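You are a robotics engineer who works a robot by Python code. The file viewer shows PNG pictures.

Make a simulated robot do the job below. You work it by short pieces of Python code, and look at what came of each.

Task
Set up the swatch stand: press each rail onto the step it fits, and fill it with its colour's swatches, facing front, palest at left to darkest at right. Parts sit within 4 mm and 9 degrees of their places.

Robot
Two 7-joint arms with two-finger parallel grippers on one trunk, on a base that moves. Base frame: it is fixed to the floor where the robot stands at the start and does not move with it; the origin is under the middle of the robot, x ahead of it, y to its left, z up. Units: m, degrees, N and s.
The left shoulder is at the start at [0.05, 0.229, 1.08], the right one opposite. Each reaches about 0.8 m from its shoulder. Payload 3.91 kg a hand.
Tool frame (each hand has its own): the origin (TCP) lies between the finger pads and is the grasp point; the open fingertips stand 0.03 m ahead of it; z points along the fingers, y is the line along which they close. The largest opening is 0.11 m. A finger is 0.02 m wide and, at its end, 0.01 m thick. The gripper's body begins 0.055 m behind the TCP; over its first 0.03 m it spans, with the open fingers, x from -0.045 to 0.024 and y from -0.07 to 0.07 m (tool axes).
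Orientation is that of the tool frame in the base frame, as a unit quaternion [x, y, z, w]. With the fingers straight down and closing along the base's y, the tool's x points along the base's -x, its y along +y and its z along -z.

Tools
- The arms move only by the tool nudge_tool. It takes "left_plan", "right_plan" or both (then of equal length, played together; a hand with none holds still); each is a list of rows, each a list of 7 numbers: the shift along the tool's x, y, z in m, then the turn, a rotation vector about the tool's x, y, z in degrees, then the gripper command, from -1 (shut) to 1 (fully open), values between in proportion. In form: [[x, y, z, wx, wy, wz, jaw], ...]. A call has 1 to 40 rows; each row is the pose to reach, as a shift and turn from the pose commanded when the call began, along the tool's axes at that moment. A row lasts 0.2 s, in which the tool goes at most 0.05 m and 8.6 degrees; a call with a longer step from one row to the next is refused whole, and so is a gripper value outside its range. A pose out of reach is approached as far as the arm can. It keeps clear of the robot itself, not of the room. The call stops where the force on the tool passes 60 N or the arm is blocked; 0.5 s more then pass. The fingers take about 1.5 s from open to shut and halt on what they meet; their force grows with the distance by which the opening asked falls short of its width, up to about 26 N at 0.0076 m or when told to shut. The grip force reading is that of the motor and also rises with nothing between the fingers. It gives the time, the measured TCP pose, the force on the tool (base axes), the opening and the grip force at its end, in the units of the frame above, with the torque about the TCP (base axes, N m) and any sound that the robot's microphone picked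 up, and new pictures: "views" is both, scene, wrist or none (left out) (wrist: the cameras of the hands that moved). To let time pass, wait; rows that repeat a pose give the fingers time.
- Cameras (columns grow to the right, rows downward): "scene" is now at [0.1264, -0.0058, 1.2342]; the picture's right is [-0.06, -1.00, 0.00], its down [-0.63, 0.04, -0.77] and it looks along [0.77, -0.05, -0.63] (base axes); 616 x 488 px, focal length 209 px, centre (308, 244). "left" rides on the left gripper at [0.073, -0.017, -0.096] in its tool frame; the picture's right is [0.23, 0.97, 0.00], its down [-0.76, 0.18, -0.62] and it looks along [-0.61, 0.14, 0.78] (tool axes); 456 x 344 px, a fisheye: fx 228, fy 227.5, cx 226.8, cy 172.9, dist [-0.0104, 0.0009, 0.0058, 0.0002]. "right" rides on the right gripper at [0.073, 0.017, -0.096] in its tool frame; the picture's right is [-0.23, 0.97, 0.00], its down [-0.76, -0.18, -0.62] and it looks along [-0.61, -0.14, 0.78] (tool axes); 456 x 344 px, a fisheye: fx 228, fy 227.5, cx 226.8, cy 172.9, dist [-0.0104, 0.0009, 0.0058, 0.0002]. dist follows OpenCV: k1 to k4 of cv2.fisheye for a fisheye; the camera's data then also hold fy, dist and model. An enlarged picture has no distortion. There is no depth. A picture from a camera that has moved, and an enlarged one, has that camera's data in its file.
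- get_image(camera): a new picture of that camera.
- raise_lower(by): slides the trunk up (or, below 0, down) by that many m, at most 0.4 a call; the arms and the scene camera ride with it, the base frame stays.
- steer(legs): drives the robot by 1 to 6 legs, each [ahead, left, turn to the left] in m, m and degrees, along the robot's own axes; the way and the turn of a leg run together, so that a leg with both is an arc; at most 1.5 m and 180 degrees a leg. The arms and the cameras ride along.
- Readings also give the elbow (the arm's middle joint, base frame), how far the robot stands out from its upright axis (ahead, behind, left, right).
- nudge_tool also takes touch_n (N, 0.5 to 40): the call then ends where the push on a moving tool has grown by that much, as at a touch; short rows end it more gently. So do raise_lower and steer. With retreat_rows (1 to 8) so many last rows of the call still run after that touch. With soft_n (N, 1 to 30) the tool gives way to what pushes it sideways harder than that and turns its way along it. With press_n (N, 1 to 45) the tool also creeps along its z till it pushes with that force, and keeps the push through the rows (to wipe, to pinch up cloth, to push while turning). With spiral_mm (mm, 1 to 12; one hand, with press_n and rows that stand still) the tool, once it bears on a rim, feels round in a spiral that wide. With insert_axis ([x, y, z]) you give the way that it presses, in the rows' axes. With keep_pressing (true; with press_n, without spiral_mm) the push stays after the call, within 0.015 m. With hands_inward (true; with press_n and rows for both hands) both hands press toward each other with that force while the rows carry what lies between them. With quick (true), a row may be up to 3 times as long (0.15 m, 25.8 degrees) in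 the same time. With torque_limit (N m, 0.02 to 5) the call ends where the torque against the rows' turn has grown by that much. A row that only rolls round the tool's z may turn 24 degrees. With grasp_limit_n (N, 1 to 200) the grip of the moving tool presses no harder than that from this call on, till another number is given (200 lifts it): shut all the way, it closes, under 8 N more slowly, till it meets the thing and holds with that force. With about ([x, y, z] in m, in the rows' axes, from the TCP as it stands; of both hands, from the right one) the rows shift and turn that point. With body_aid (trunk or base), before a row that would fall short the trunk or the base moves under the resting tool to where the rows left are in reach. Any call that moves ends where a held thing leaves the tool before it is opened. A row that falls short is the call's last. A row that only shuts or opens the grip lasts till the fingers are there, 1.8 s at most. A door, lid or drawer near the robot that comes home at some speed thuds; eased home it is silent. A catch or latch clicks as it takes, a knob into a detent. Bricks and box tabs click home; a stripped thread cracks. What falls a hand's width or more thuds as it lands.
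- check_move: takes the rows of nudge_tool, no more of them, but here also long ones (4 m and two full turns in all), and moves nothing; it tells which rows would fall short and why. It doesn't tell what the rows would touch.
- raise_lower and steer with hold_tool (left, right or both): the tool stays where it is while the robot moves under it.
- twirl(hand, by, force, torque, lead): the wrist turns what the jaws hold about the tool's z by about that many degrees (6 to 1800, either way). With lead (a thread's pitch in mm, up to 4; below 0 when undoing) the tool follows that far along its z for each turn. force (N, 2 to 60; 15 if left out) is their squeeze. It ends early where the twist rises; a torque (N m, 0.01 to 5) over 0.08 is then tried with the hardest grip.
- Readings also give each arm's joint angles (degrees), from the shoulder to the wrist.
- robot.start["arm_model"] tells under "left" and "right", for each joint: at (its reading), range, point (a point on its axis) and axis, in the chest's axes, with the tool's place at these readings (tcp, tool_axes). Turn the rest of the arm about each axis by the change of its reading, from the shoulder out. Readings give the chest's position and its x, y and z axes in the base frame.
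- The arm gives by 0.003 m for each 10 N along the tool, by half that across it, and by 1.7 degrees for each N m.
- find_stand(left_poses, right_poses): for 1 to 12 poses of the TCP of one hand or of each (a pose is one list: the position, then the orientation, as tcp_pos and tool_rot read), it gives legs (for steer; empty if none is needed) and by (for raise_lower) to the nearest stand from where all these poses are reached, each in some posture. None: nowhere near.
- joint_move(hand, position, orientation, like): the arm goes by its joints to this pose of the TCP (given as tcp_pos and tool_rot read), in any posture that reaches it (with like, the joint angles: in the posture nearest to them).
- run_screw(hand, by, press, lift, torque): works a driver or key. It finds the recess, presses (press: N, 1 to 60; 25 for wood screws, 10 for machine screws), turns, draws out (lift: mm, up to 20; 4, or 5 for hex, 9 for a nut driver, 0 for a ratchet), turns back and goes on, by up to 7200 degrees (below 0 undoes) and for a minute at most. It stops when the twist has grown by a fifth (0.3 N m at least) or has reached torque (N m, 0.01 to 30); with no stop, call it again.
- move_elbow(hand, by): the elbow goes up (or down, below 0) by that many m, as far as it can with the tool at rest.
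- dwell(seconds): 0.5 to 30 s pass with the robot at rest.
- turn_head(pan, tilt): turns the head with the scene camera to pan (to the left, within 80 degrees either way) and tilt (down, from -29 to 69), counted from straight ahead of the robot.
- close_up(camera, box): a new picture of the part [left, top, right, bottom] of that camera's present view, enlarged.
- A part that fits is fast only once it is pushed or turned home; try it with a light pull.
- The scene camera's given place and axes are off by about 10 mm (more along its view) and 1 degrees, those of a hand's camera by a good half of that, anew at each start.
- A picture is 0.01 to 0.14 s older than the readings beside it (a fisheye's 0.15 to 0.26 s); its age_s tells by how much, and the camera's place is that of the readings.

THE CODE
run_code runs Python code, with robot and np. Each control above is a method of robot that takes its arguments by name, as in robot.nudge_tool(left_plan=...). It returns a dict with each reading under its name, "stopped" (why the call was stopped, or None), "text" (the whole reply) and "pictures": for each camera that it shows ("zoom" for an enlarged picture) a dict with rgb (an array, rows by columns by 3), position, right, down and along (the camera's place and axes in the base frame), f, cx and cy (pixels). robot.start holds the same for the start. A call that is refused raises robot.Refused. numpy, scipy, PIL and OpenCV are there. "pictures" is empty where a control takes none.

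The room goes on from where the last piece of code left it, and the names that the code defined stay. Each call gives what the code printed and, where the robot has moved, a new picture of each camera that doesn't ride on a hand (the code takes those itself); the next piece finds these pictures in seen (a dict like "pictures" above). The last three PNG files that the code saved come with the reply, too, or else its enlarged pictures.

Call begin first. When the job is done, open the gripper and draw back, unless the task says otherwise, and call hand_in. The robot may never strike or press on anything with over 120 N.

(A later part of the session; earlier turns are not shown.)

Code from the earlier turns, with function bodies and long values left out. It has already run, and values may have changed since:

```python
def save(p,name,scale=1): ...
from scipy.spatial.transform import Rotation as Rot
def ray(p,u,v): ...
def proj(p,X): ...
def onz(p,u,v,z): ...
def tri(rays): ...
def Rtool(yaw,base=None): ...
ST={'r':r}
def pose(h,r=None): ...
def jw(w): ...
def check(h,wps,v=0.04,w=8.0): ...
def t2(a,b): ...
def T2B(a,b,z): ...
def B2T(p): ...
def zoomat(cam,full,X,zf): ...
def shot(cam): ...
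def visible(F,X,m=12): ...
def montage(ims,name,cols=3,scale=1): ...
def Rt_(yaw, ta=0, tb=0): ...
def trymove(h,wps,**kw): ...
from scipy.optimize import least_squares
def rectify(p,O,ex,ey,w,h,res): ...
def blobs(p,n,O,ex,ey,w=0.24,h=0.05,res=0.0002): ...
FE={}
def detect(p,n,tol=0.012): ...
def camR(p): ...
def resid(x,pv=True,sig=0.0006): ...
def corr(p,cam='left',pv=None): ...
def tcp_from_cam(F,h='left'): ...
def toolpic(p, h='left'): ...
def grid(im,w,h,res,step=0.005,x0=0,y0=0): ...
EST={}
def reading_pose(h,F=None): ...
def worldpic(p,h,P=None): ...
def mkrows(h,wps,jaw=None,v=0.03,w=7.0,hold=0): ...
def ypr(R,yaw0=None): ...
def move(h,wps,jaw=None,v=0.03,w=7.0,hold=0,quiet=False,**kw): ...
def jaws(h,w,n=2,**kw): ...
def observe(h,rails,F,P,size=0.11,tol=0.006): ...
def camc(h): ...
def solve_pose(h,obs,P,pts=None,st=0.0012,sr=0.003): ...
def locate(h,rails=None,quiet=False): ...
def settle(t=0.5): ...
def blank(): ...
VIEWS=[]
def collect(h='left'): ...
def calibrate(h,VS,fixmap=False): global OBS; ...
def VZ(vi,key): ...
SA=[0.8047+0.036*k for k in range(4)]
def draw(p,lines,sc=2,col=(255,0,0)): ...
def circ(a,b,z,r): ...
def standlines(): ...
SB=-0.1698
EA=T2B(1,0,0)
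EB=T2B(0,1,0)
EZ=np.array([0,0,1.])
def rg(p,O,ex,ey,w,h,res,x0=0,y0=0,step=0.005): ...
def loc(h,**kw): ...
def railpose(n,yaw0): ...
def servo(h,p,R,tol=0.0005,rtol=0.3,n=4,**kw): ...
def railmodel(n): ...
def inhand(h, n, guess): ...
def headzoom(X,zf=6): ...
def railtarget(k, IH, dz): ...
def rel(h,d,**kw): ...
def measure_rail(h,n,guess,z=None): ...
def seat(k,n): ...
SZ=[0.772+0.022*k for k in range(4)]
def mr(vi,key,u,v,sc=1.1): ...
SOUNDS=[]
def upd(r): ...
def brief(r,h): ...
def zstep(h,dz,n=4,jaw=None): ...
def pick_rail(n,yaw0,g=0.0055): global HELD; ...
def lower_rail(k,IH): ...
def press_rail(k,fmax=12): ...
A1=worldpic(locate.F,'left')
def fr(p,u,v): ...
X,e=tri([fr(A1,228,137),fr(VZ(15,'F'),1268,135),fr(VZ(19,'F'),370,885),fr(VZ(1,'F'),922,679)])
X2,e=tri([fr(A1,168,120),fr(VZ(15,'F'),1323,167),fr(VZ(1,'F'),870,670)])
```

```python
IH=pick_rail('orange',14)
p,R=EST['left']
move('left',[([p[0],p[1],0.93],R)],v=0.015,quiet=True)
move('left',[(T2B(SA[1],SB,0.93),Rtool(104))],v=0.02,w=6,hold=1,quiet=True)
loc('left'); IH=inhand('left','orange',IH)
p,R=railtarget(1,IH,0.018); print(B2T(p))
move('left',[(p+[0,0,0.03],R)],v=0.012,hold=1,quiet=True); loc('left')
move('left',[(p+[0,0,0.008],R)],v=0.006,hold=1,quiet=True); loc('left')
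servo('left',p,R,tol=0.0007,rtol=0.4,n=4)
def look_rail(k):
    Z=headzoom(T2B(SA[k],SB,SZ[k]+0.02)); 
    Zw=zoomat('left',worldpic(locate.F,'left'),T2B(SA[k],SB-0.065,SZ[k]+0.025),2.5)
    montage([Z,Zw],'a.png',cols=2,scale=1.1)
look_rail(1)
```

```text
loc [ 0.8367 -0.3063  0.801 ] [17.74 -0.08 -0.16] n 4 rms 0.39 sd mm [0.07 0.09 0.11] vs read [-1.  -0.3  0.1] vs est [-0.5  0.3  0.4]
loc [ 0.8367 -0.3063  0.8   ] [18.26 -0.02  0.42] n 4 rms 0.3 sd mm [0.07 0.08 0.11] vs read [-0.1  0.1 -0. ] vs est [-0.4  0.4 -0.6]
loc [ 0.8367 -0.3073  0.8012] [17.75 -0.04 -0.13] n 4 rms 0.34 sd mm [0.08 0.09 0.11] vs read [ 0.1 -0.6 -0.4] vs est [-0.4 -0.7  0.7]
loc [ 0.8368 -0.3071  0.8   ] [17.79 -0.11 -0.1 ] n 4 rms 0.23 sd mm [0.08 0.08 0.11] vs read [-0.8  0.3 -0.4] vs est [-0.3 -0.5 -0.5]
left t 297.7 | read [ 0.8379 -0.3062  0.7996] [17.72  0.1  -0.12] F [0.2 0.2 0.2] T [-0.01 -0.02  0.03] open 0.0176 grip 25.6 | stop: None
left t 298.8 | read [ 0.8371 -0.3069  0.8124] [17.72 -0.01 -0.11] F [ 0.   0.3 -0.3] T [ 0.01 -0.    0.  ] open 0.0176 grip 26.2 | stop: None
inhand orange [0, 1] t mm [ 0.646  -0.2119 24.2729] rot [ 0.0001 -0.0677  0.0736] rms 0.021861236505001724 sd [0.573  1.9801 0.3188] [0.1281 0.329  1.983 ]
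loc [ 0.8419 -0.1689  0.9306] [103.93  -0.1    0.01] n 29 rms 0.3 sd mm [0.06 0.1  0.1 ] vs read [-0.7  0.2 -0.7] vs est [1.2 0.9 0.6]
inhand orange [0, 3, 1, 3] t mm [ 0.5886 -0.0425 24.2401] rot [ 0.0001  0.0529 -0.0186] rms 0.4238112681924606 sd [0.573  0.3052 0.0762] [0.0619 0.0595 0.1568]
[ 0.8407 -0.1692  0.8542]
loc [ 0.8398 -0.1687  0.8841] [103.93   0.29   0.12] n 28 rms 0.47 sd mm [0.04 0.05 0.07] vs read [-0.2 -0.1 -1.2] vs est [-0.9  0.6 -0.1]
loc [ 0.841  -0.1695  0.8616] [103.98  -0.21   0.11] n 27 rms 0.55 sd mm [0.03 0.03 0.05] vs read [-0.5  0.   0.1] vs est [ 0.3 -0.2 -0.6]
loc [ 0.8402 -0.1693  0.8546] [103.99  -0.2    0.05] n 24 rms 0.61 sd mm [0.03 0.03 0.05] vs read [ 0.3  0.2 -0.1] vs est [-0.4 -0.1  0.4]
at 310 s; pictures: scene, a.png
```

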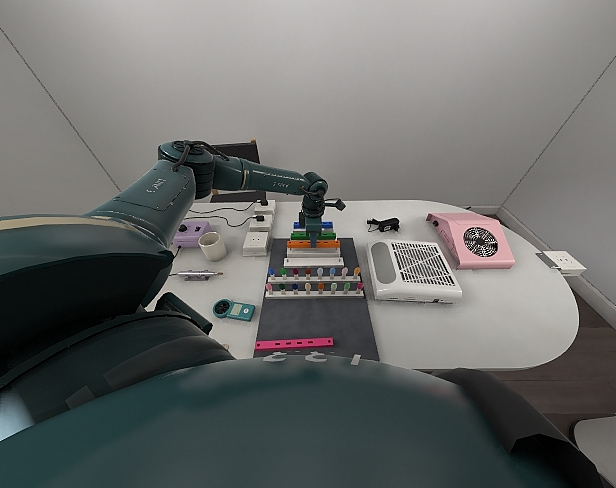

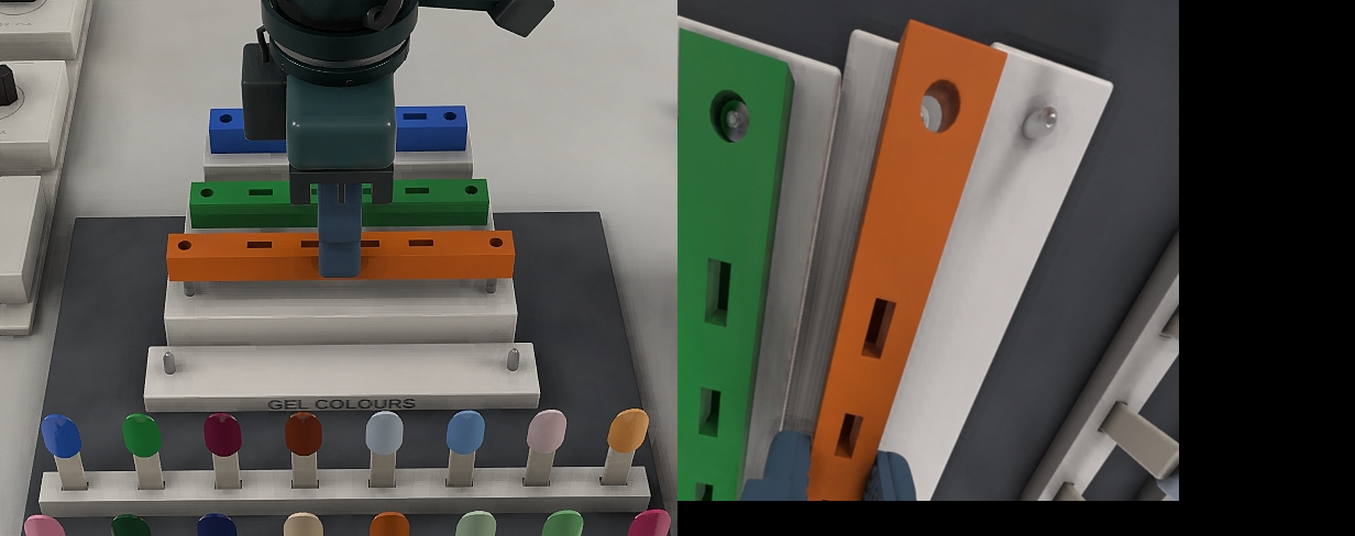

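```python
r=lower_rail(1,IH)
if not r['stopped']:
    r=jaws('left',0.0212,n=3,quiet=True); r=settle()
    rel('left',(0,0,0.012),v=0.006,quiet=True); loc('left')
    o=measure_rail('left','orange',seat(1,'orange'))
look_rail(1)
```

```text
left t 312.3 | read [ 0.8411 -0.1696  0.8464] [103.9   -0.07   0.09] F [0.1 0.2 0.8] T [-0.02 -0.   -0.05] open 0.0176 grip 26.3 | stop: None
loc [ 0.8413 -0.1698  0.8465] [103.99  -0.15   0.06] n 20 rms 0.79 sd mm [0.03 0.04 0.05] vs read [ 0.1 -0.1 -0.3] vs est [ 0.7 -0.6  0. ]
loc [ 0.84   -0.1699  0.857 ] [103.99  -0.16   0.04] n 24 rms 0.79 sd mm [0.03 0.04 0.06] vs read [-0.4  0.5  0. ] vs est [-1.3 -0.1 -1.5]
orange 8 ends [ 0.8406 -0.0891  0.8119] [ 0.8404 -0.2511  0.8116] centre [ 0.8405 -0.1701  0.8117] rms 0.4329731315444418
at 315 s; pictures: scene, a.png
```

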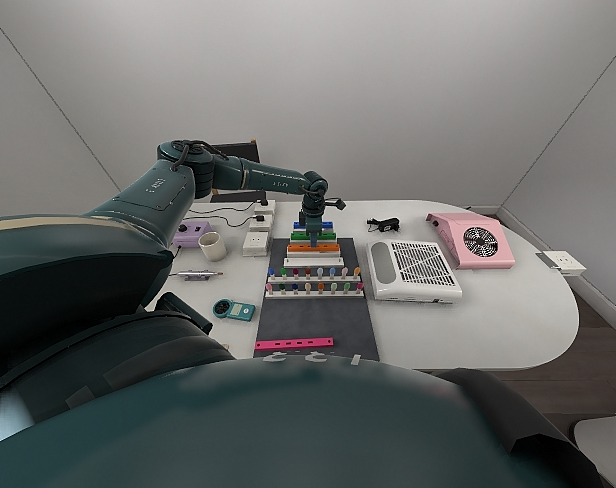

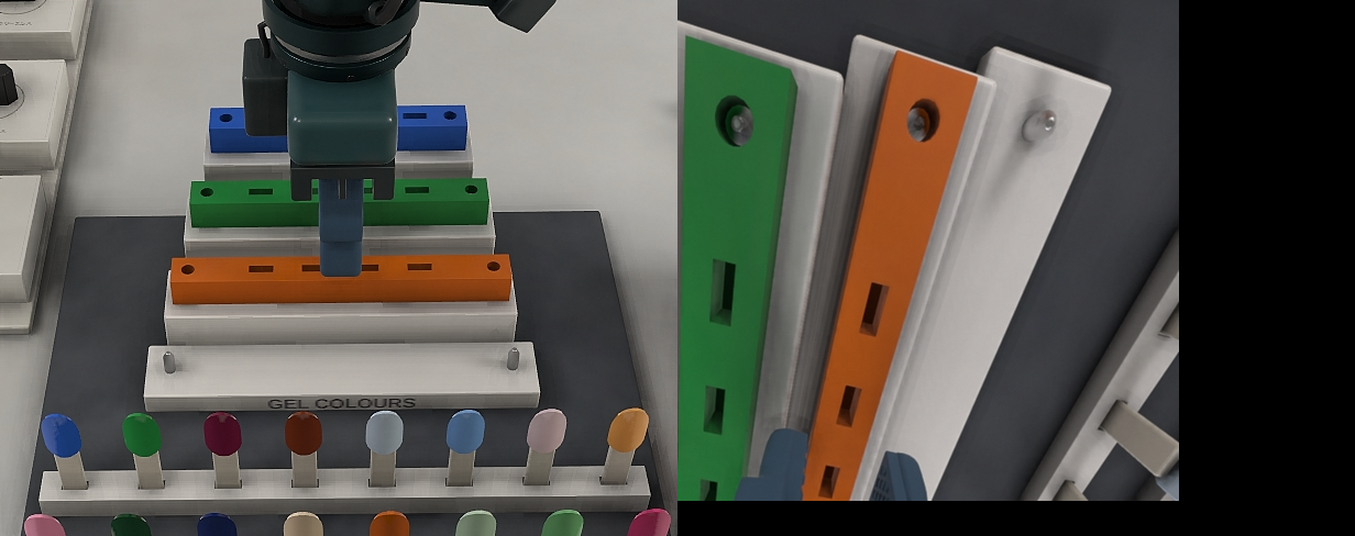

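```python
press_rail(1)
move('left',[(T2B(0.83,-0.21,0.95),Rtool(104))],quiet=True); jaws('left',0.11,quiet=True)
HELD={'orange'}; loc('left'); o=measure_rail('left','orange',seat(1,'orange')); HELD=set()
c,y=railpose('pink',104); print(B2T(c),y)
for z0 in (0.93,0.90):
    check('left',[(T2B(0.62,-0.18,0.93),Rtool(y)),(np.r_[c[:2],z0],None),(c+[0,0,0.024],None)],v=0.03)
print(ST['r']['chest position'],ST['r']['left_joint angles']); blank()
```

```text
0.1 -0.1 0.2    ** t 321.1 heard: snap
2.1 4.4 6.2 8.1 9.9 11.6 13.3 
left t 326.5 | read [ 0.8422 -0.1699  0.8426] [103.97   0.39  -0.13] F [-1.5  3.4 13.3] T [0.1  0.17 0.01] open 0.0002 grip 20.1 | stop: None
loc [ 0.8302 -0.2107  0.9505] [103.98   0.37   0.06] n 23 rms 0.22 sd mm [0.12 0.13 0.19] vs read [-0.2  1.2 -0.4] vs est [ 0.2 -0.7  0.5]
orange 8 ends [ 0.8407 -0.0888  0.812 ] [ 0.8407 -0.2508  0.8114] centre [ 0.8407 -0.1698  0.8117] rms 0.14081454429318319
[ 0.528  -0.1148  0.776 ] 106.6212391576002
left hand would fall short: row 12, 13 (row 12: joint 4 at its end (1 is at the shoulder); short by 0.022 m and 0.0 degrees; another posture of the arm reaches the last pose; with body_aid the robot looks for a place from which the rows are in reach)
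left hand would fall short: row 12 (row 12: joint 4 at its end (1 is at the shoulder); short by 0.011 m and 0.0 degrees; another posture of the arm reaches the last pose; with body_aid the robot looks for a place from which the rows are in reach)
[0.2515, -0.0921, 1.1928] [95.9, 41.2, -109.3, 77.3, -82.5, 75.9, -23.5]
at 333 s; pictures: scene, z.png
```

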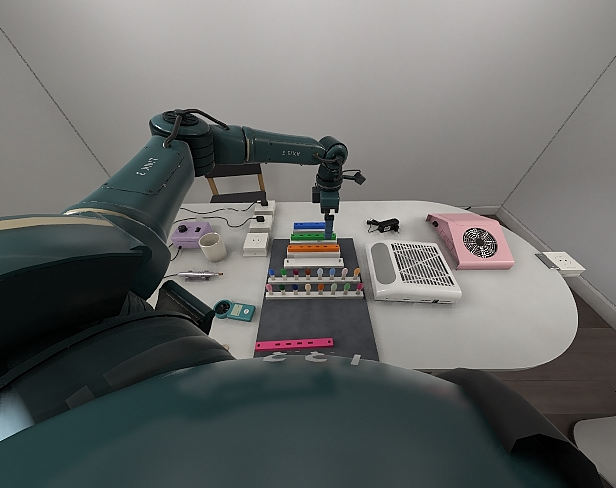

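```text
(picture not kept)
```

```python
jaws('left',0.026,quiet=True)
wps=[(T2B(0.61,-0.17,0.93),Rtool(y)),(T2B(0.56,-0.135,0.865),None),(c+[0,0,0.06],None)]
cc=check('left',wps+[(c+[0,0,0.024],None)],v=0.025)
if 'every row' in cc['text']:
    move('left',wps,v=0.025,hold=1); loc('left'); print(ST['r']['left_joint angles'],ST['r']['left_elbow'])
    save(locate.F,'a.png',1.5)
```

```text
every row is in reach
left t 338.6 | read [ 0.528  -0.1164  0.8366] [106.83  -0.35  -0.29] F [-0.  -0.2  0.3] T [-0.02 -0.01 -0.01] open 0.0255 grip 0.0 | stop: None
loc [ 0.528  -0.1158  0.8369] [106.84  -0.32  -0.1 ] n 9 rms 0.55 sd mm [0.18 0.13 0.12] vs read [0.  0.3 0.6] vs est [-0.1 -1.   0.9]
[83.0, 52.3, -126.6, 138.1, -126.4, 66.7, 39.8] [0.6324, 0.2706, 1.1556]
at 339 s; pictures: scene, a.png
```

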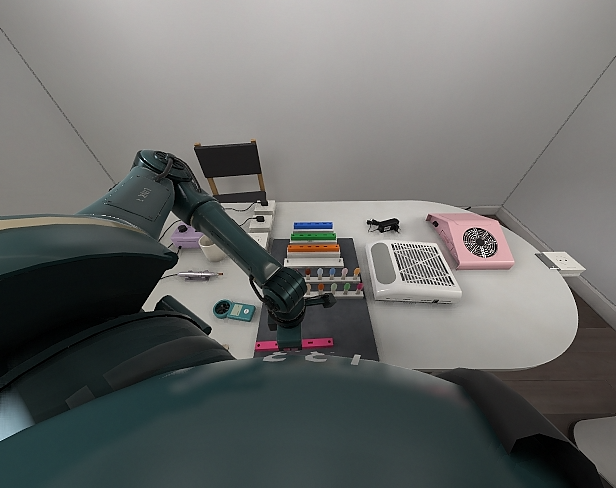

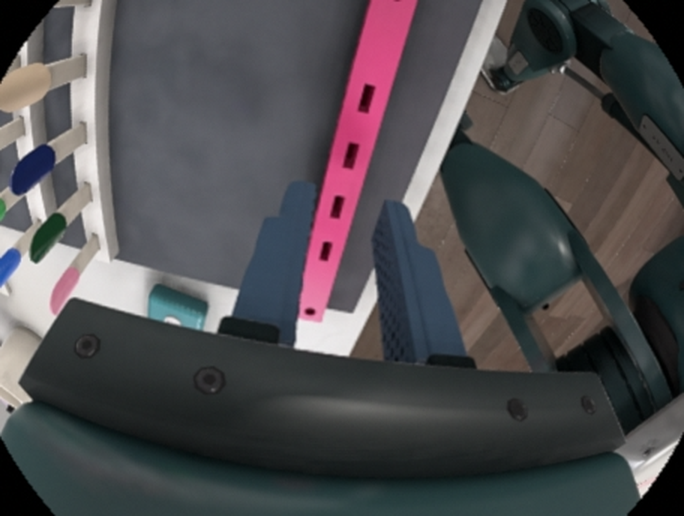

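```python
move('left',[(c+[0,0,0.04],Rtool(y))],v=0.008,hold=1,quiet=True); loc('left',rails=['pink'])
IH=pick_rail('pink',104)
move('left',[(c+[0,0,0.06],Rtool(y)),(T2B(0.56,-0.135,0.865),None),(T2B(0.61,-0.17,0.93),Rtool(104))],v=0.015,quiet=True)
move('left',[(T2B(SA[0],SB,0.93),Rtool(104))],v=0.015,w=6,hold=1,quiet=True)
loc('left'); IH=inhand('left','pink',IH)
p,R=railtarget(0,IH,0.018); print(B2T(p))
move('left',[(p+[0,0,0.03],R)],v=0.012,hold=1,quiet=True); loc('left')
move('left',[(p+[0,0,0.008],R)],v=0.006,hold=1,quiet=True); loc('left')
servo('left',p,R,tol=0.0007,rtol=0.35,n=4)
look_rail(0)
```

```text
loc [ 0.5282 -0.1145  0.8155] [106.83   0.26   0.06] n 8 rms 0.54 sd mm [0.12 0.1  0.09] vs read [-0.1  0.9 -0.7] vs est [ 0.2  0.3 -0.6]
loc [ 0.5285 -0.1146  0.8017] [106.42  -0.03   0.01] n 6 rms 0.54 sd mm [0.09 0.08 0.1 ] vs read [-0.8  0.3 -0.5] vs est [0.5 0.2 1.2]
loc [ 0.5274 -0.1146  0.8008] [106.43  -0.04  -0.01] n 6 rms 0.75 sd mm [0.09 0.08 0.1 ] vs read [-0.3  1.6 -0.5] vs est [-0.6  0.2  0.3]
loc [ 0.528  -0.1147  0.8002] [106.94  -0.03   0.03] n 6 rms 0.62 sd mm [0.09 0.08 0.09] vs read [-1.  -0.1 -0.3] vs est [-0.   0.1 -0.3]
left t 344.9 | read [ 0.5286 -0.1146  0.8009] [106.83   0.     0.  ] F [-0.2  0.3  0.2] T [-0.02  0.    0.02] open 0.0178 grip 25.9 | stop: None
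left t 346.0 | read [ 0.5288 -0.1142  0.812 ] [106.83   0.     0.  ] F [ 0.  -0.3 -0.6] T [ 0.03 -0.01  0.  ] open 0.0178 grip 25.8 | stop: None
inhand pink [0, 2, 3, 1, 3] t mm [ 0.1203 -0.1215 24.2338] rot [-0.0001 -0.0811  0.3085] rms 0.44388551201658577 sd [0.573  0.2534 0.0689] [0.0731 0.0557 0.1428]
loc [ 0.8046 -0.1697  0.9305] [103.84   0.14  -0.1 ] n 26 rms 0.46 sd mm [0.21 0.18 0.14] vs read [-0.7  0.5 -0.4] vs est [-0.1  0.1  0.5]
inhand pink [0, 3, 1, 3] t mm [ 0.1064 -0.0466 24.2826] rot [-0.0002 -0.1352  0.2728] rms 0.5946342462341296 sd [0.573  0.2555 0.0706] [0.0691 0.0642 0.1732]
[ 0.8047 -0.1696  0.8323]
loc [ 0.8044 -0.1701  0.8617] [104.38  -0.35  -0.09] n 24 rms 0.69 sd mm [0.06 0.07 0.12] vs read [-0.2  0.  -0.2] vs est [-0.3 -0.4 -0.6]
loc [ 0.8041 -0.1703  0.8407] [104.4    0.02  -0.1 ] n 22 rms 0.91 sd mm [0.05 0.07 0.12] vs read [-0.4  0.3 -0.4] vs est [-0.6 -0.7  0.4]
loc [ 0.8053 -0.1697  0.8324] [103.93  -0.05  -0.26] n 19 rms 1.07 sd mm [0.04 0.06 0.11] vs read [-0.4  1.2  0.4] vs est [ 0.7 -0.1  0.2]
loc [ 0.8043 -0.1698  0.8323] [104.39  -0.18  -0.27] n 19 rms 1.24 sd mm [0.04 0.07 0.12] vs read [0.2 0.7 0.3] vs est [-0.3 -0.1  0.1]
at 359 s; pictures: scene, a.png
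```

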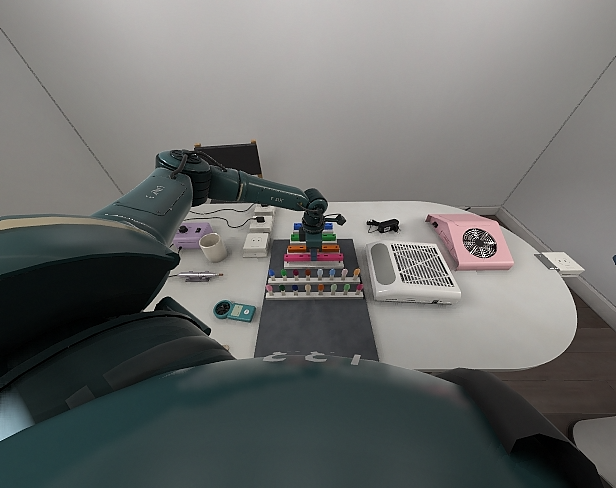

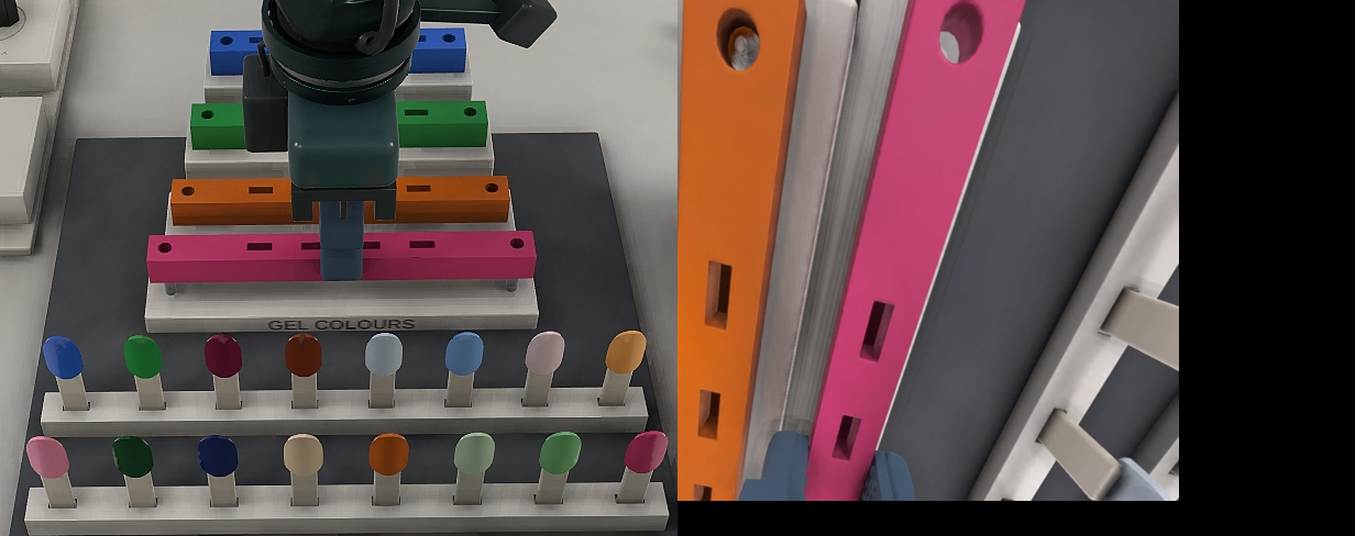

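```python
r=lower_rail(0,IH)
ok=not r['stopped'] and abs(EST['left'][0]-T2B(SA[0],SB,0))[:2].max()<0.0015
if ok:
    r=jaws('left',0.0214,n=3,quiet=True); r=settle()
    rel('left',(0,0,0.012),v=0.006,quiet=True); loc('left')
    o=measure_rail('left','pink',seat(0,'pink'))
    if np.abs(FE['pink']-seat(0,'pink')).max()<0.0015:
        press_rail(0)
        move('left',[(T2B(0.83,-0.21,0.95),Rtool(104))],quiet=True); jaws('left',0.11,quiet=True)
        loc('left'); o=measure_rail('left','pink',seat(0,'pink')); HELD=set()
look_rail(0)
```

```text
left t 361.2 | read [ 0.8039 -0.1709  0.8247] [104.54   0.32  -0.04] F [-0.  -0.5  1. ] T [-0.02 -0.05  0.  ] open 0.0178 grip 26.0 | stop: None
loc [ 0.8046 -0.1692  0.8249] [104.37   0.    -0.39] n 16 rms 1.34 sd mm [0.03 0.06 0.1 ] vs read [0.3 1.1 0.2] vs est [-0.1  0.4  0.4]
loc [ 0.8041 -0.17    0.8353] [104.45  -0.    -0.16] n 19 rms 1.03 sd mm [0.05 0.08 0.13] vs read [-0.2 -0.  -0.2] vs est [-0.5 -0.8 -1.7]
pink 8 ends [ 0.8039 -0.0786  0.7904] [ 0.8049 -0.2605  0.7901] centre [ 0.8044 -0.1695  0.7903] rms 0.40741752432078177
-0.2 0.2 -0.0    ** t 369.9 heard: snap
2.4 4.2 6.3 8.2 9.9 11.6 13.7 
left t 375.3 | read [ 0.8048 -0.1706  0.8209] [103.97   0.21  -0.27] F [-1.3  0.9 13.7] T [0.12 0.11 0.01] open 0.0 grip 20.2 | stop: None
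loc [ 0.8302 -0.2091  0.9504] [103.9    0.15   0.31] n 24 rms 0.25 sd mm [0.18 0.14 0.16] vs read [-0.3  0.4 -0.2] vs est [0.2 0.9 0.4]
pink 8 ends [ 0.8042 -0.0789  0.7899] [ 0.8051 -0.2609  0.7896] centre [ 0.8047 -0.1699  0.7897] rms 0.09880654414106337
at 383 s; pictures: scene, a.png
```

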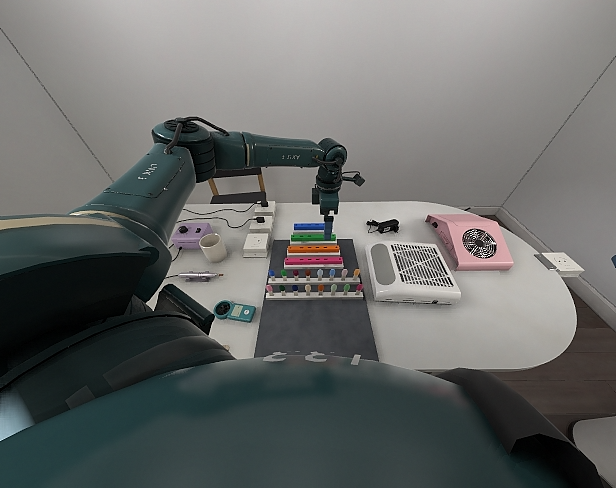

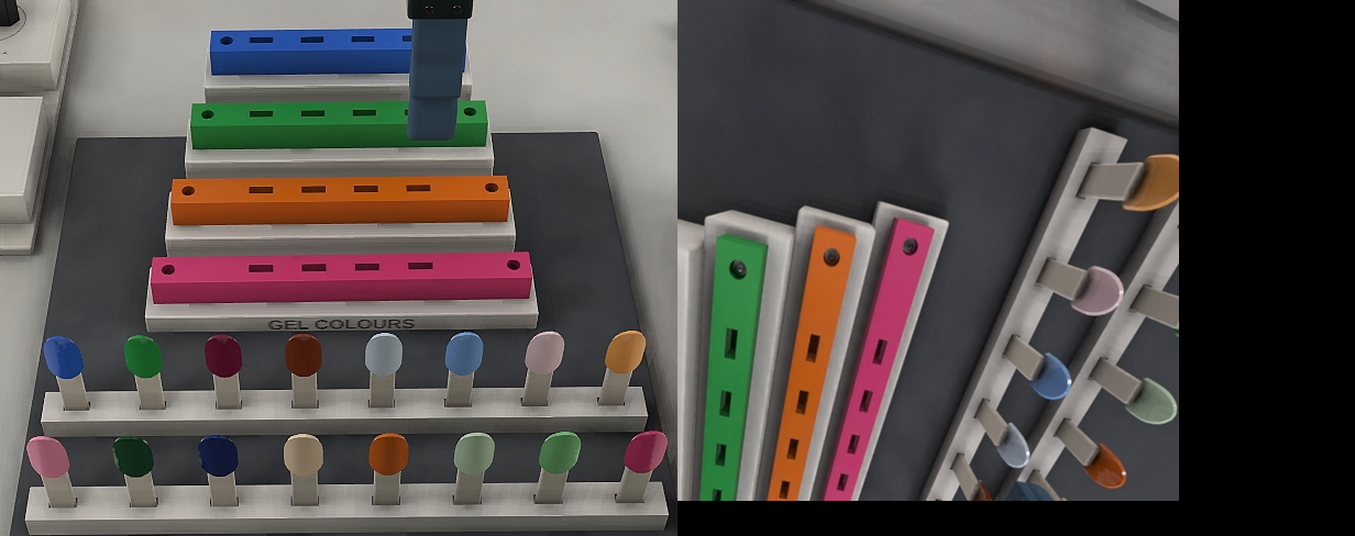

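```python
VIEWS1=VIEWS; VIEWS=[]
def collect(h='left'):
    settle(); F=shot(h); V={'F':F,'pose':reading_pose(h,F),'Z':{},'h':h,'read':pose(h)}
    Fw=worldpic(F,h,V['pose']); tg={}
    for n,f in FE.items():
        tg[n+'0']=f[0]*0.7+f[5]*0.3; tg[n+'1']=f[0]*0.3+f[5]*0.7
    for i,b in enumerate((-0.056,-0.132,-0.208,-0.284)): tg['rack%d'%i]=T2B(0.70,b,0.80)
    for n,X in tg.items():
        if visible(Fw,X):
            d=np.linalg.norm(X-Fw['position']); size=0.10 if n[:3] not in('peg','rac') else 0.085
            V['Z'][n]=zoomat(h,Fw,X,np.clip(344/(228*size/d),1.5,6))
    VIEWS.append(V); return V
PL=[(0.86,-0.21,0.94,104,0,0),(0.78,-0.22,0.93,104,0,0),(0.72,-0.25,0.92,104,0,15),(0.70,-0.16,0.92,104,0,10),(0.68,-0.22,0.92,14,20,0),(0.68,-0.10,0.92,14,20,0),(0.80,-0.17,0.94,14,0,0),(0.80,-0.22,0.94,150,0,0),(0.78,-0.24,0.93,194,0,0),(0.78,-0.10,0.93,194,0,0),(0.80,-0.13,0.94,270,0,0)]
for a,b,z,yaw,ta,tb in PL:
    if trymove('left',[(T2B(a,b,z),Rt_(yaw,ta,tb))],jaw=1,hold=2,quiet=True): collect()
def remap(VS,h='left'):
    obs=[]
    for vi,V in enumerate(VS):
        for key,Z in V['Z'].items():
            n=key[:-1]
            if n not in FE: continue
            Zw=worldpic(Z,h,V['pose']); res,im=detect(Zw,n,0.005)
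            for j,c,dim in res:
                if j in (0,5): continue
                d=c-Zw['position']; obs.append((vi,n,j,V['pose'][1].inv().apply(d/np.linalg.norm(d))))
    names=list(FE); NV=len(VS); c=camc(h); K={'pink':0,'orange':1,'green':2,'blue':3}
    S=np.array([seat(K[n],n) for n in names]); vi_=np.array([o[0] for o in obs]); ni=np.array([names.index(o[1]) for o in obs]); ji=np.array([o[2] for o in obs]); D=np.array([o[3] for o in obs])
    TP=np.array([V['pose'][0] for V in VS]); TR=np.array([V['pose'][1].as_matrix() for V in VS])
    def XX(x):
        q=x[:16].reshape(4,4); return np.array([S[i].mean(0)+q[i,:3]+Rot.from_rotvec([0,0,q[i,3]]).apply(S[i]-S[i].mean(0)) for i in range(4)])
    def f(x):
        PV=x[16:].reshape(NV,6); X=XX(x); R=Rot.from_rotvec(PV[:,:3]).as_matrix()@TR
        d=np.einsum('nji,nj->ni',R[vi_],X[ni,ji]-(TP+PV[:,3:])[vi_])-c; d/=np.linalg.norm(d,axis=1)[:,None]
        return np.concatenate([((d-D)/0.0003).ravel(),(PV[:,:3]/0.001).ravel(),(PV[:,3:]/0.0005).ravel(),(x[:16].reshape(4,4)/[.0005,.0005,.0005,.01]).ravel()])
    s=least_squares(f,np.zeros(16+NV*6),loss='soft_l1',x_scale=0.001); x=s.x; X=XX(x); PV=x[16:].reshape(NV,6)
    print('n',len(obs),[int((vi_==i).sum()) for i in range(NV)],'rms',np.sqrt((f(x)[:len(obs)*3]**2).mean()*3)*0.3,'pv',PV[:,3:].std(0)*1e3)
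    for i,n in enumerate(names): FE[n]=X[i]; print(n,B2T(X[i][0]),B2T(X[i][5]))
    for V,pv in zip(VS,PV): V['P']=(V['pose'][0]+pv[3:],Rot.from_rotvec(pv[:3])*V['pose'][1])
remap(VIEWS)
print([(i,[k for k in V['Z'] if k[:3]=='rac']) for i,V in enumerate(VIEWS)])
montage([VIEWS[i]['Z'][k] for i,k in [(2,'rack2'),(3,'rack0'),(3,'rack1'),(4,'rack2'),(8,'rack3'),(9,'rack0')] if k in VIEWS[i]['Z']],'a.png',cols=3,scale=1.1)
```

```text
n 246 [28, 19, 25, 22, 24, 23, 24, 28, 12, 18, 23] rms 0.24499329564528877 pv [0.5017 0.3913 0.3567]
pink [ 0.8045 -0.0789  0.79  ] [ 0.8056 -0.2609  0.79  ]
green [ 0.8772 -0.099   0.8343] [ 0.8769 -0.241   0.8343]
blue [ 0.9132 -0.109   0.8561] [ 0.9128 -0.231   0.8561]
orange [ 0.841  -0.089   0.8121] [ 0.841  -0.251   0.8121]
[(0, ['rack0', 'rack1', 'rack2', 'rack3']), (1, ['rack0', 'rack1', 'rack2', 'rack3']), (2, ['rack0', 'rack1', 'rack2', 'rack3']), (3, ['rack0', 'rack1', 'rack2']), (4, ['rack0', 'rack1', 'rack2', 'rack3']), (5, ['rack0', 'rack1', 'rack2', 'rack3']), (6, ['rack0']), (7, ['rack0', 'rack1', 'rack2', 'rack3']), (8, ['rack0', 'rack1', 'rack2', 'rack3']), (9, ['rack0', 'rack1', 'rack2', 'rack3']), (10, ['rack0', 'rack1', 'rack2', 'rack3'])]
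at 409 s; pictures: scene, a.png
```

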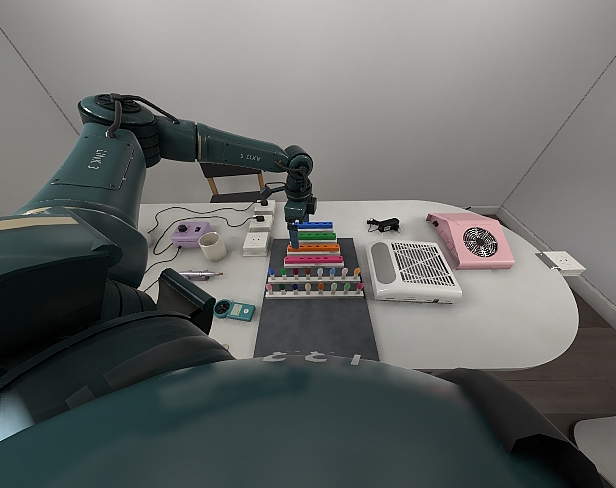

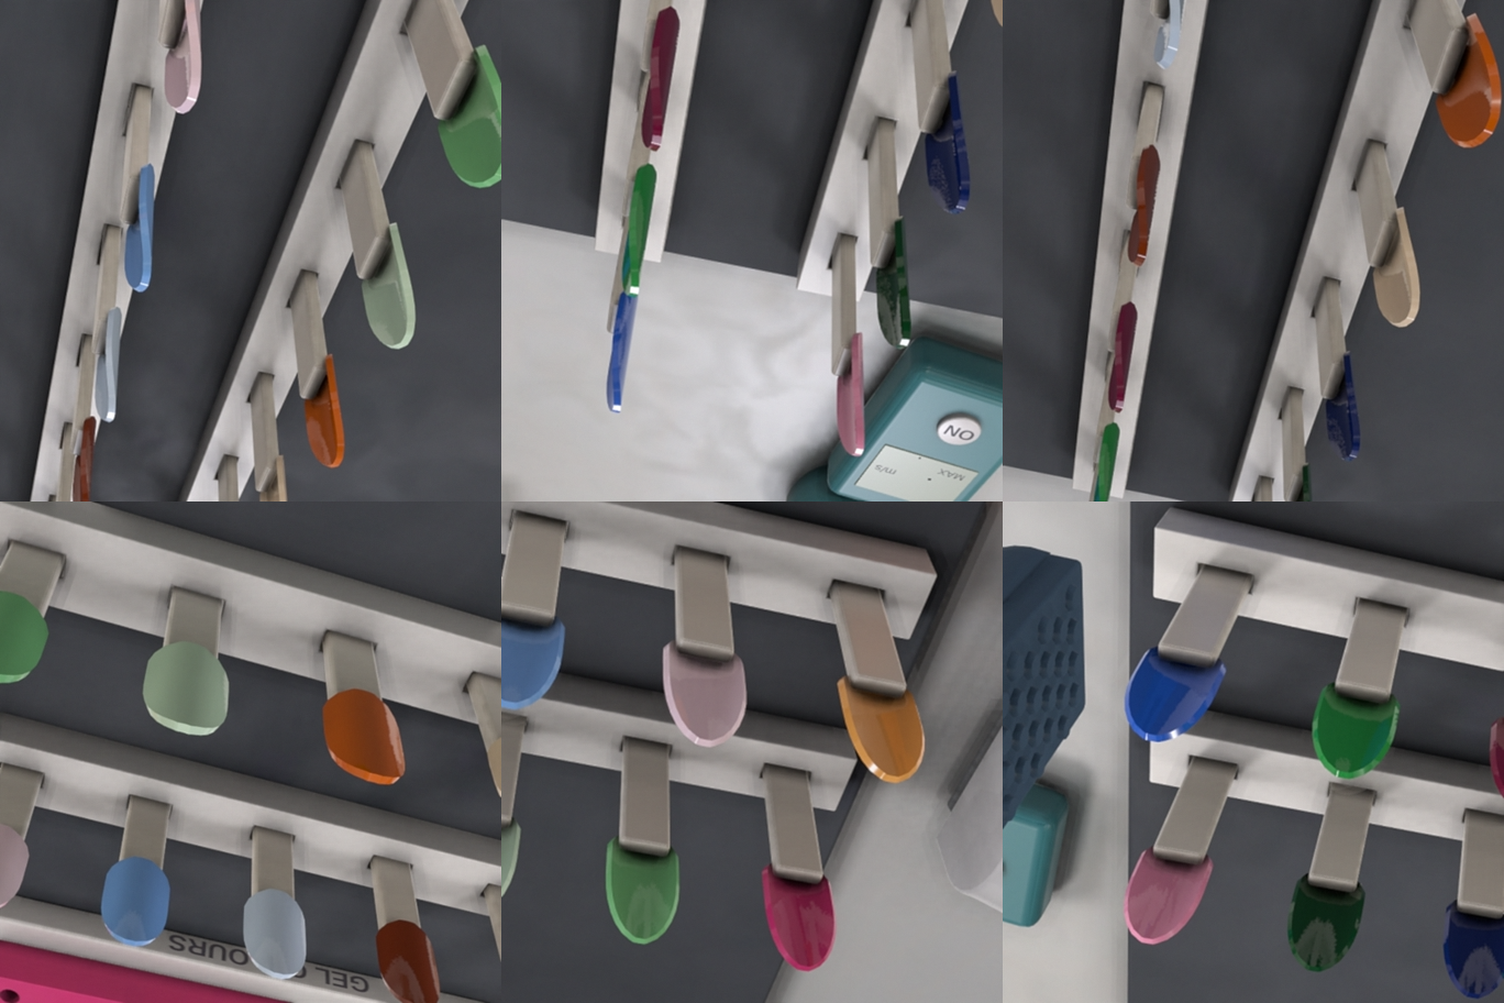

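```python
ims=[]
ims.append(rg(VZ(8,'rack3'),T2B(0.730,-0.283,0.772),-EB,-EA,0.08,0.03,0.0001,x0=0.283,y0=0))
ims.append(rg(VZ(4,'rack3'),T2B(0.730,-0.283,0.772),-EB,-EA,0.08,0.03,0.0001,x0=0.283,y0=0))
ims.append(rg(VZ(9,'rack0'),T2B(0.730,-0.055,0.772),-EB,-EA,0.08,0.03,0.0001,x0=0.055,y0=0))
ims.append(rg(VZ(5,'rack0'),T2B(0.730,-0.055,0.772),-EB,-EA,0.08,0.03,0.0001,x0=0.055,y0=0))
ims.append(rg(VZ(8,'rack3'),T2B(0.675,-0.283,0.772),-EB,-EA,0.08,0.03,0.0001,x0=0.283,y0=0))
ims.append(rg(VZ(4,'rack3'),T2B(0.675,-0.283,0.772),-EB,-EA,0.08,0.03,0.0001,x0=0.283,y0=0))
ims.append(rg(VZ(9,'rack0'),T2B(0.675,-0.055,0.772),-EB,-EA,0.08,0.03,0.0001,x0=0.055,y0=0))
ims.append(rg(VZ(5,'rack0'),T2B(0.675,-0.055,0.772),-EB,-EA,0.08,0.03,0.0001,x0=0.055,y0=0))
montage(ims,'a.png',cols=2)
```

```text
at 409 s; pictures: a.png
```

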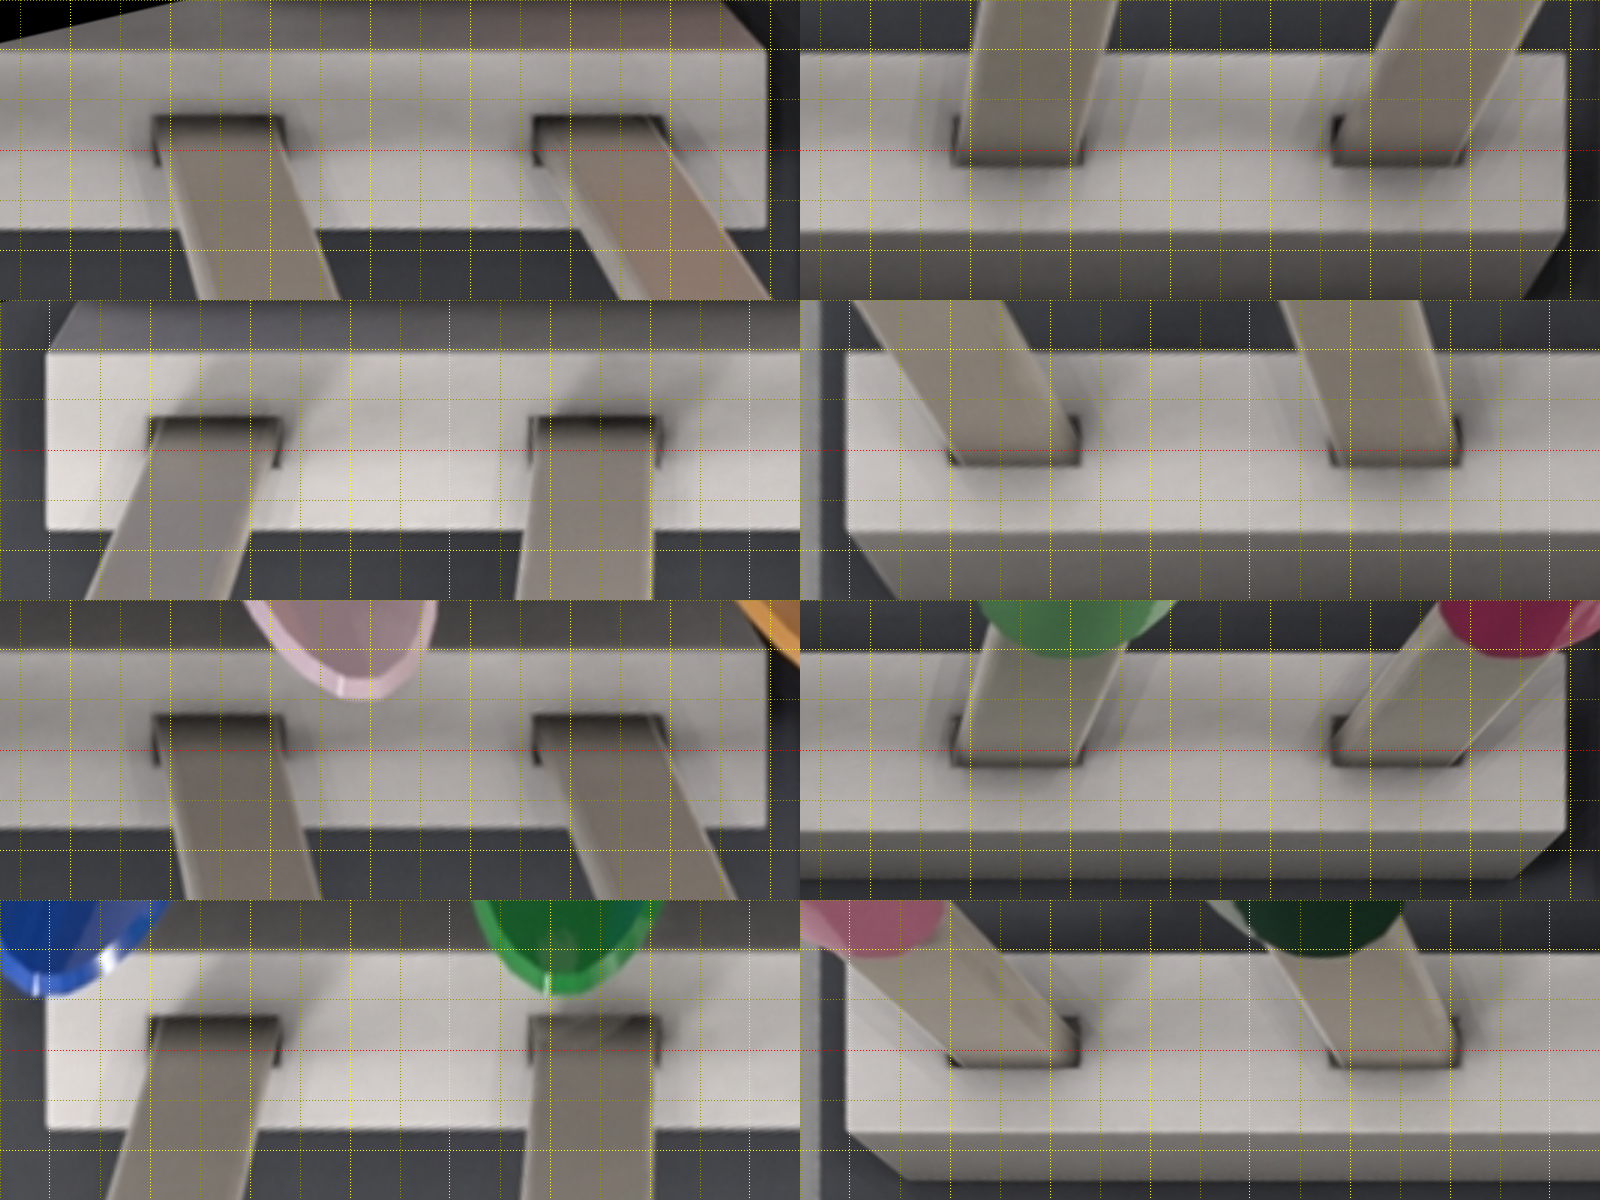

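```python
RA={'B':0.7309,'F':0.6759}; RB=[-0.0367-0.038*i for i in range(8)]
ims=[]
for vi,key,row,i,da in [(8,'rack3','F',6,0.002),(8,'rack3','F',6,-0.002),(4,'rack2','B',5,-0.002),(4,'rack2','B',5,-0.004),(4,'rack2','F',5,-0.004),(9,'rack0','F',1,0.002)]:
    ims.append(rg(VZ(vi,key),T2B(RA[row]+da,RB[i],0.805),-EB,-EZ,0.026,0.085,0.0001,y0=-0.005))
montage(ims,'a.png',cols=6)
```

```text
at 409 s; pictures: a.png
```

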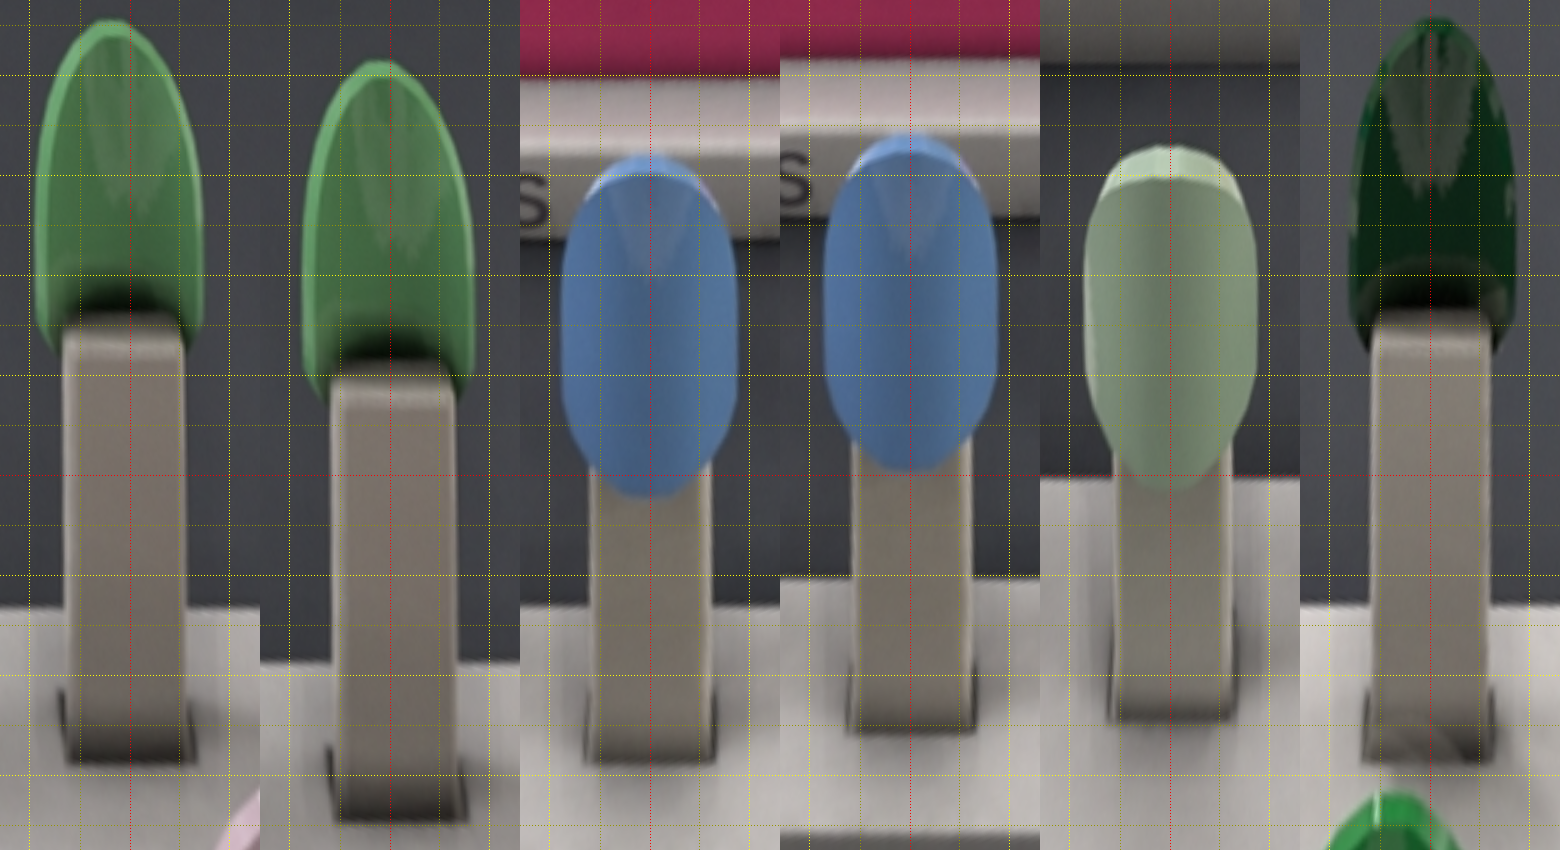

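```python
ROWS={'pink':['B6','F0','F7','B2'],'orange':['F3','B7','F4','B3'],'green':['F5','F6','B1','F1'],'blue':['B4','B5','B0','F2']}
KROW={'pink':0,'orange':1,'green':2,'blue':3}
R104=Rtool(104); ZG=0.822
def sw_pos(s,z): return T2B(RA[s[0]]-0.001,RB[int(s[1])],z)
s='B6'
move('left',[(T2B(0.76,-0.2,0.95),Rtool(180)),(sw_pos(s,0.93),R104)],jaw=jw(0.022),quiet=True)
move('left',[(sw_pos(s,0.88),R104)],v=0.015,hold=1,quiet=True); loc('left')
move('left',[(sw_pos(s,0.875),R104)],v=0.015,hold=1,quiet=True); loc('left')
Zw=zoomat('left',worldpic(locate.F,'left'),sw_pos(s,0.83),3.5); Z=headzoom(sw_pos(s,0.83))
montage([Z,Zw],'a.png',cols=2,scale=1.1)
```

```text
loc [ 0.7302 -0.2663  0.8795] [104.15   0.24  -0.19] n 28 rms 0.27 sd mm [0.14 0.12 0.22] vs read [-0.1  0.7 -0.9] vs est [ 0.3 -1.6 -0.5]
loc [ 0.7301 -0.2642  0.8756] [104.17   0.19  -0.19] n 28 rms 0.25 sd mm [0.14 0.12 0.21] vs read [-0.1  0.3 -0.8] vs est [0.2 0.5 0.6]
at 417 s; pictures: scene, a.png
```

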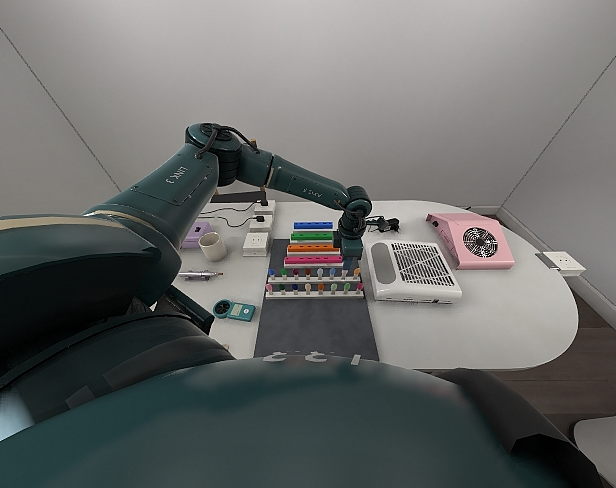

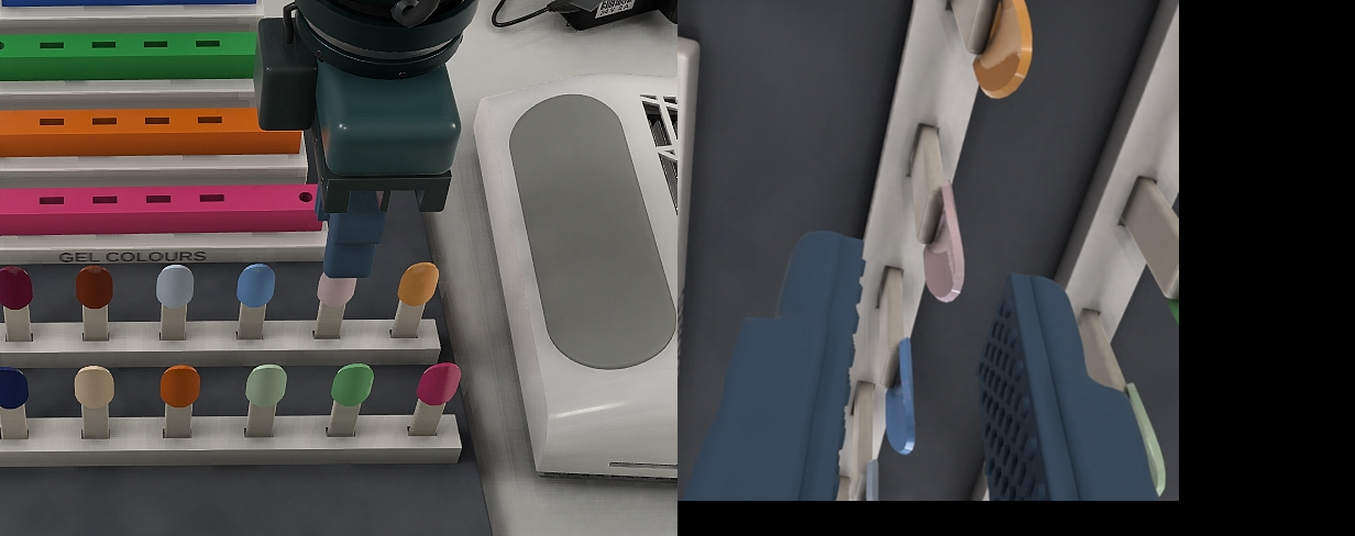

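```python
r=move('left',[(sw_pos(s,ZG),R104)],v=0.005,hold=1,touch_n=4); loc('left')
servo('left',sw_pos(s,ZG),R104,tol=0.0006,rtol=0.5,n=3)
Z0=zoomat('left',worldpic(locate.F,'left'),sw_pos(s,0.79),5)
r=jaws('left',0.0); r=settle(); brief(r,'left'); loc('left'); PG=EST['left']
Z1=zoomat('left',worldpic(locate.F,'left'),sw_pos(s,0.79),5)
montage([Z0,Z1],'a.png',cols=2,scale=1.5)
```

```text
left t 419.7 | read [ 0.7297 -0.2646  0.8215] [103.72  -0.3    0.2 ] F [0.6 0.3 0.7] T [ 0.03  0.02 -0.02] open 0.0226 grip 0.1 | stop: None
loc [ 0.7294 -0.2641  0.8222] [103.68  -0.37   0.3 ] n 7 rms 0.27 sd mm [0.13 0.16 0.28] vs read [0.5 0.6 0. ] vs est [-0.5  0.6  0.2]
loc [ 0.7301 -0.2649  0.8224] [104.18   0.12  -0.22] n 7 rms 0.31 sd mm [0.13 0.17 0.29] vs read [-0.3  0.6  0.6] vs est [ 0.2 -0.2  0.4]
left t 422.2 | read [ 0.7302 -0.2659  0.8221] [104.06   0.14  -0.18] F [ 0.1  0.1 -0.2] T [ 0.02 -0.    0.03] open 0.005 grip 26.1 | stop: None
left t 422.7 | read [ 0.7302 -0.2659  0.8221] [104.06   0.14  -0.18] F [-0.6 -0.1 -0.2] T [-0.03  0.01 -0.02] open 0.005 grip 25.9 | stop: None
loc [ 0.7302 -0.2649  0.8225] [104.17   0.12  -0.22] n 7 rms 0.31 sd mm [0.14 0.16 0.28] vs read [-0.2  0.6  0.7] vs est [0. 0. 0.]
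at 423 s; pictures: scene, a.png
```

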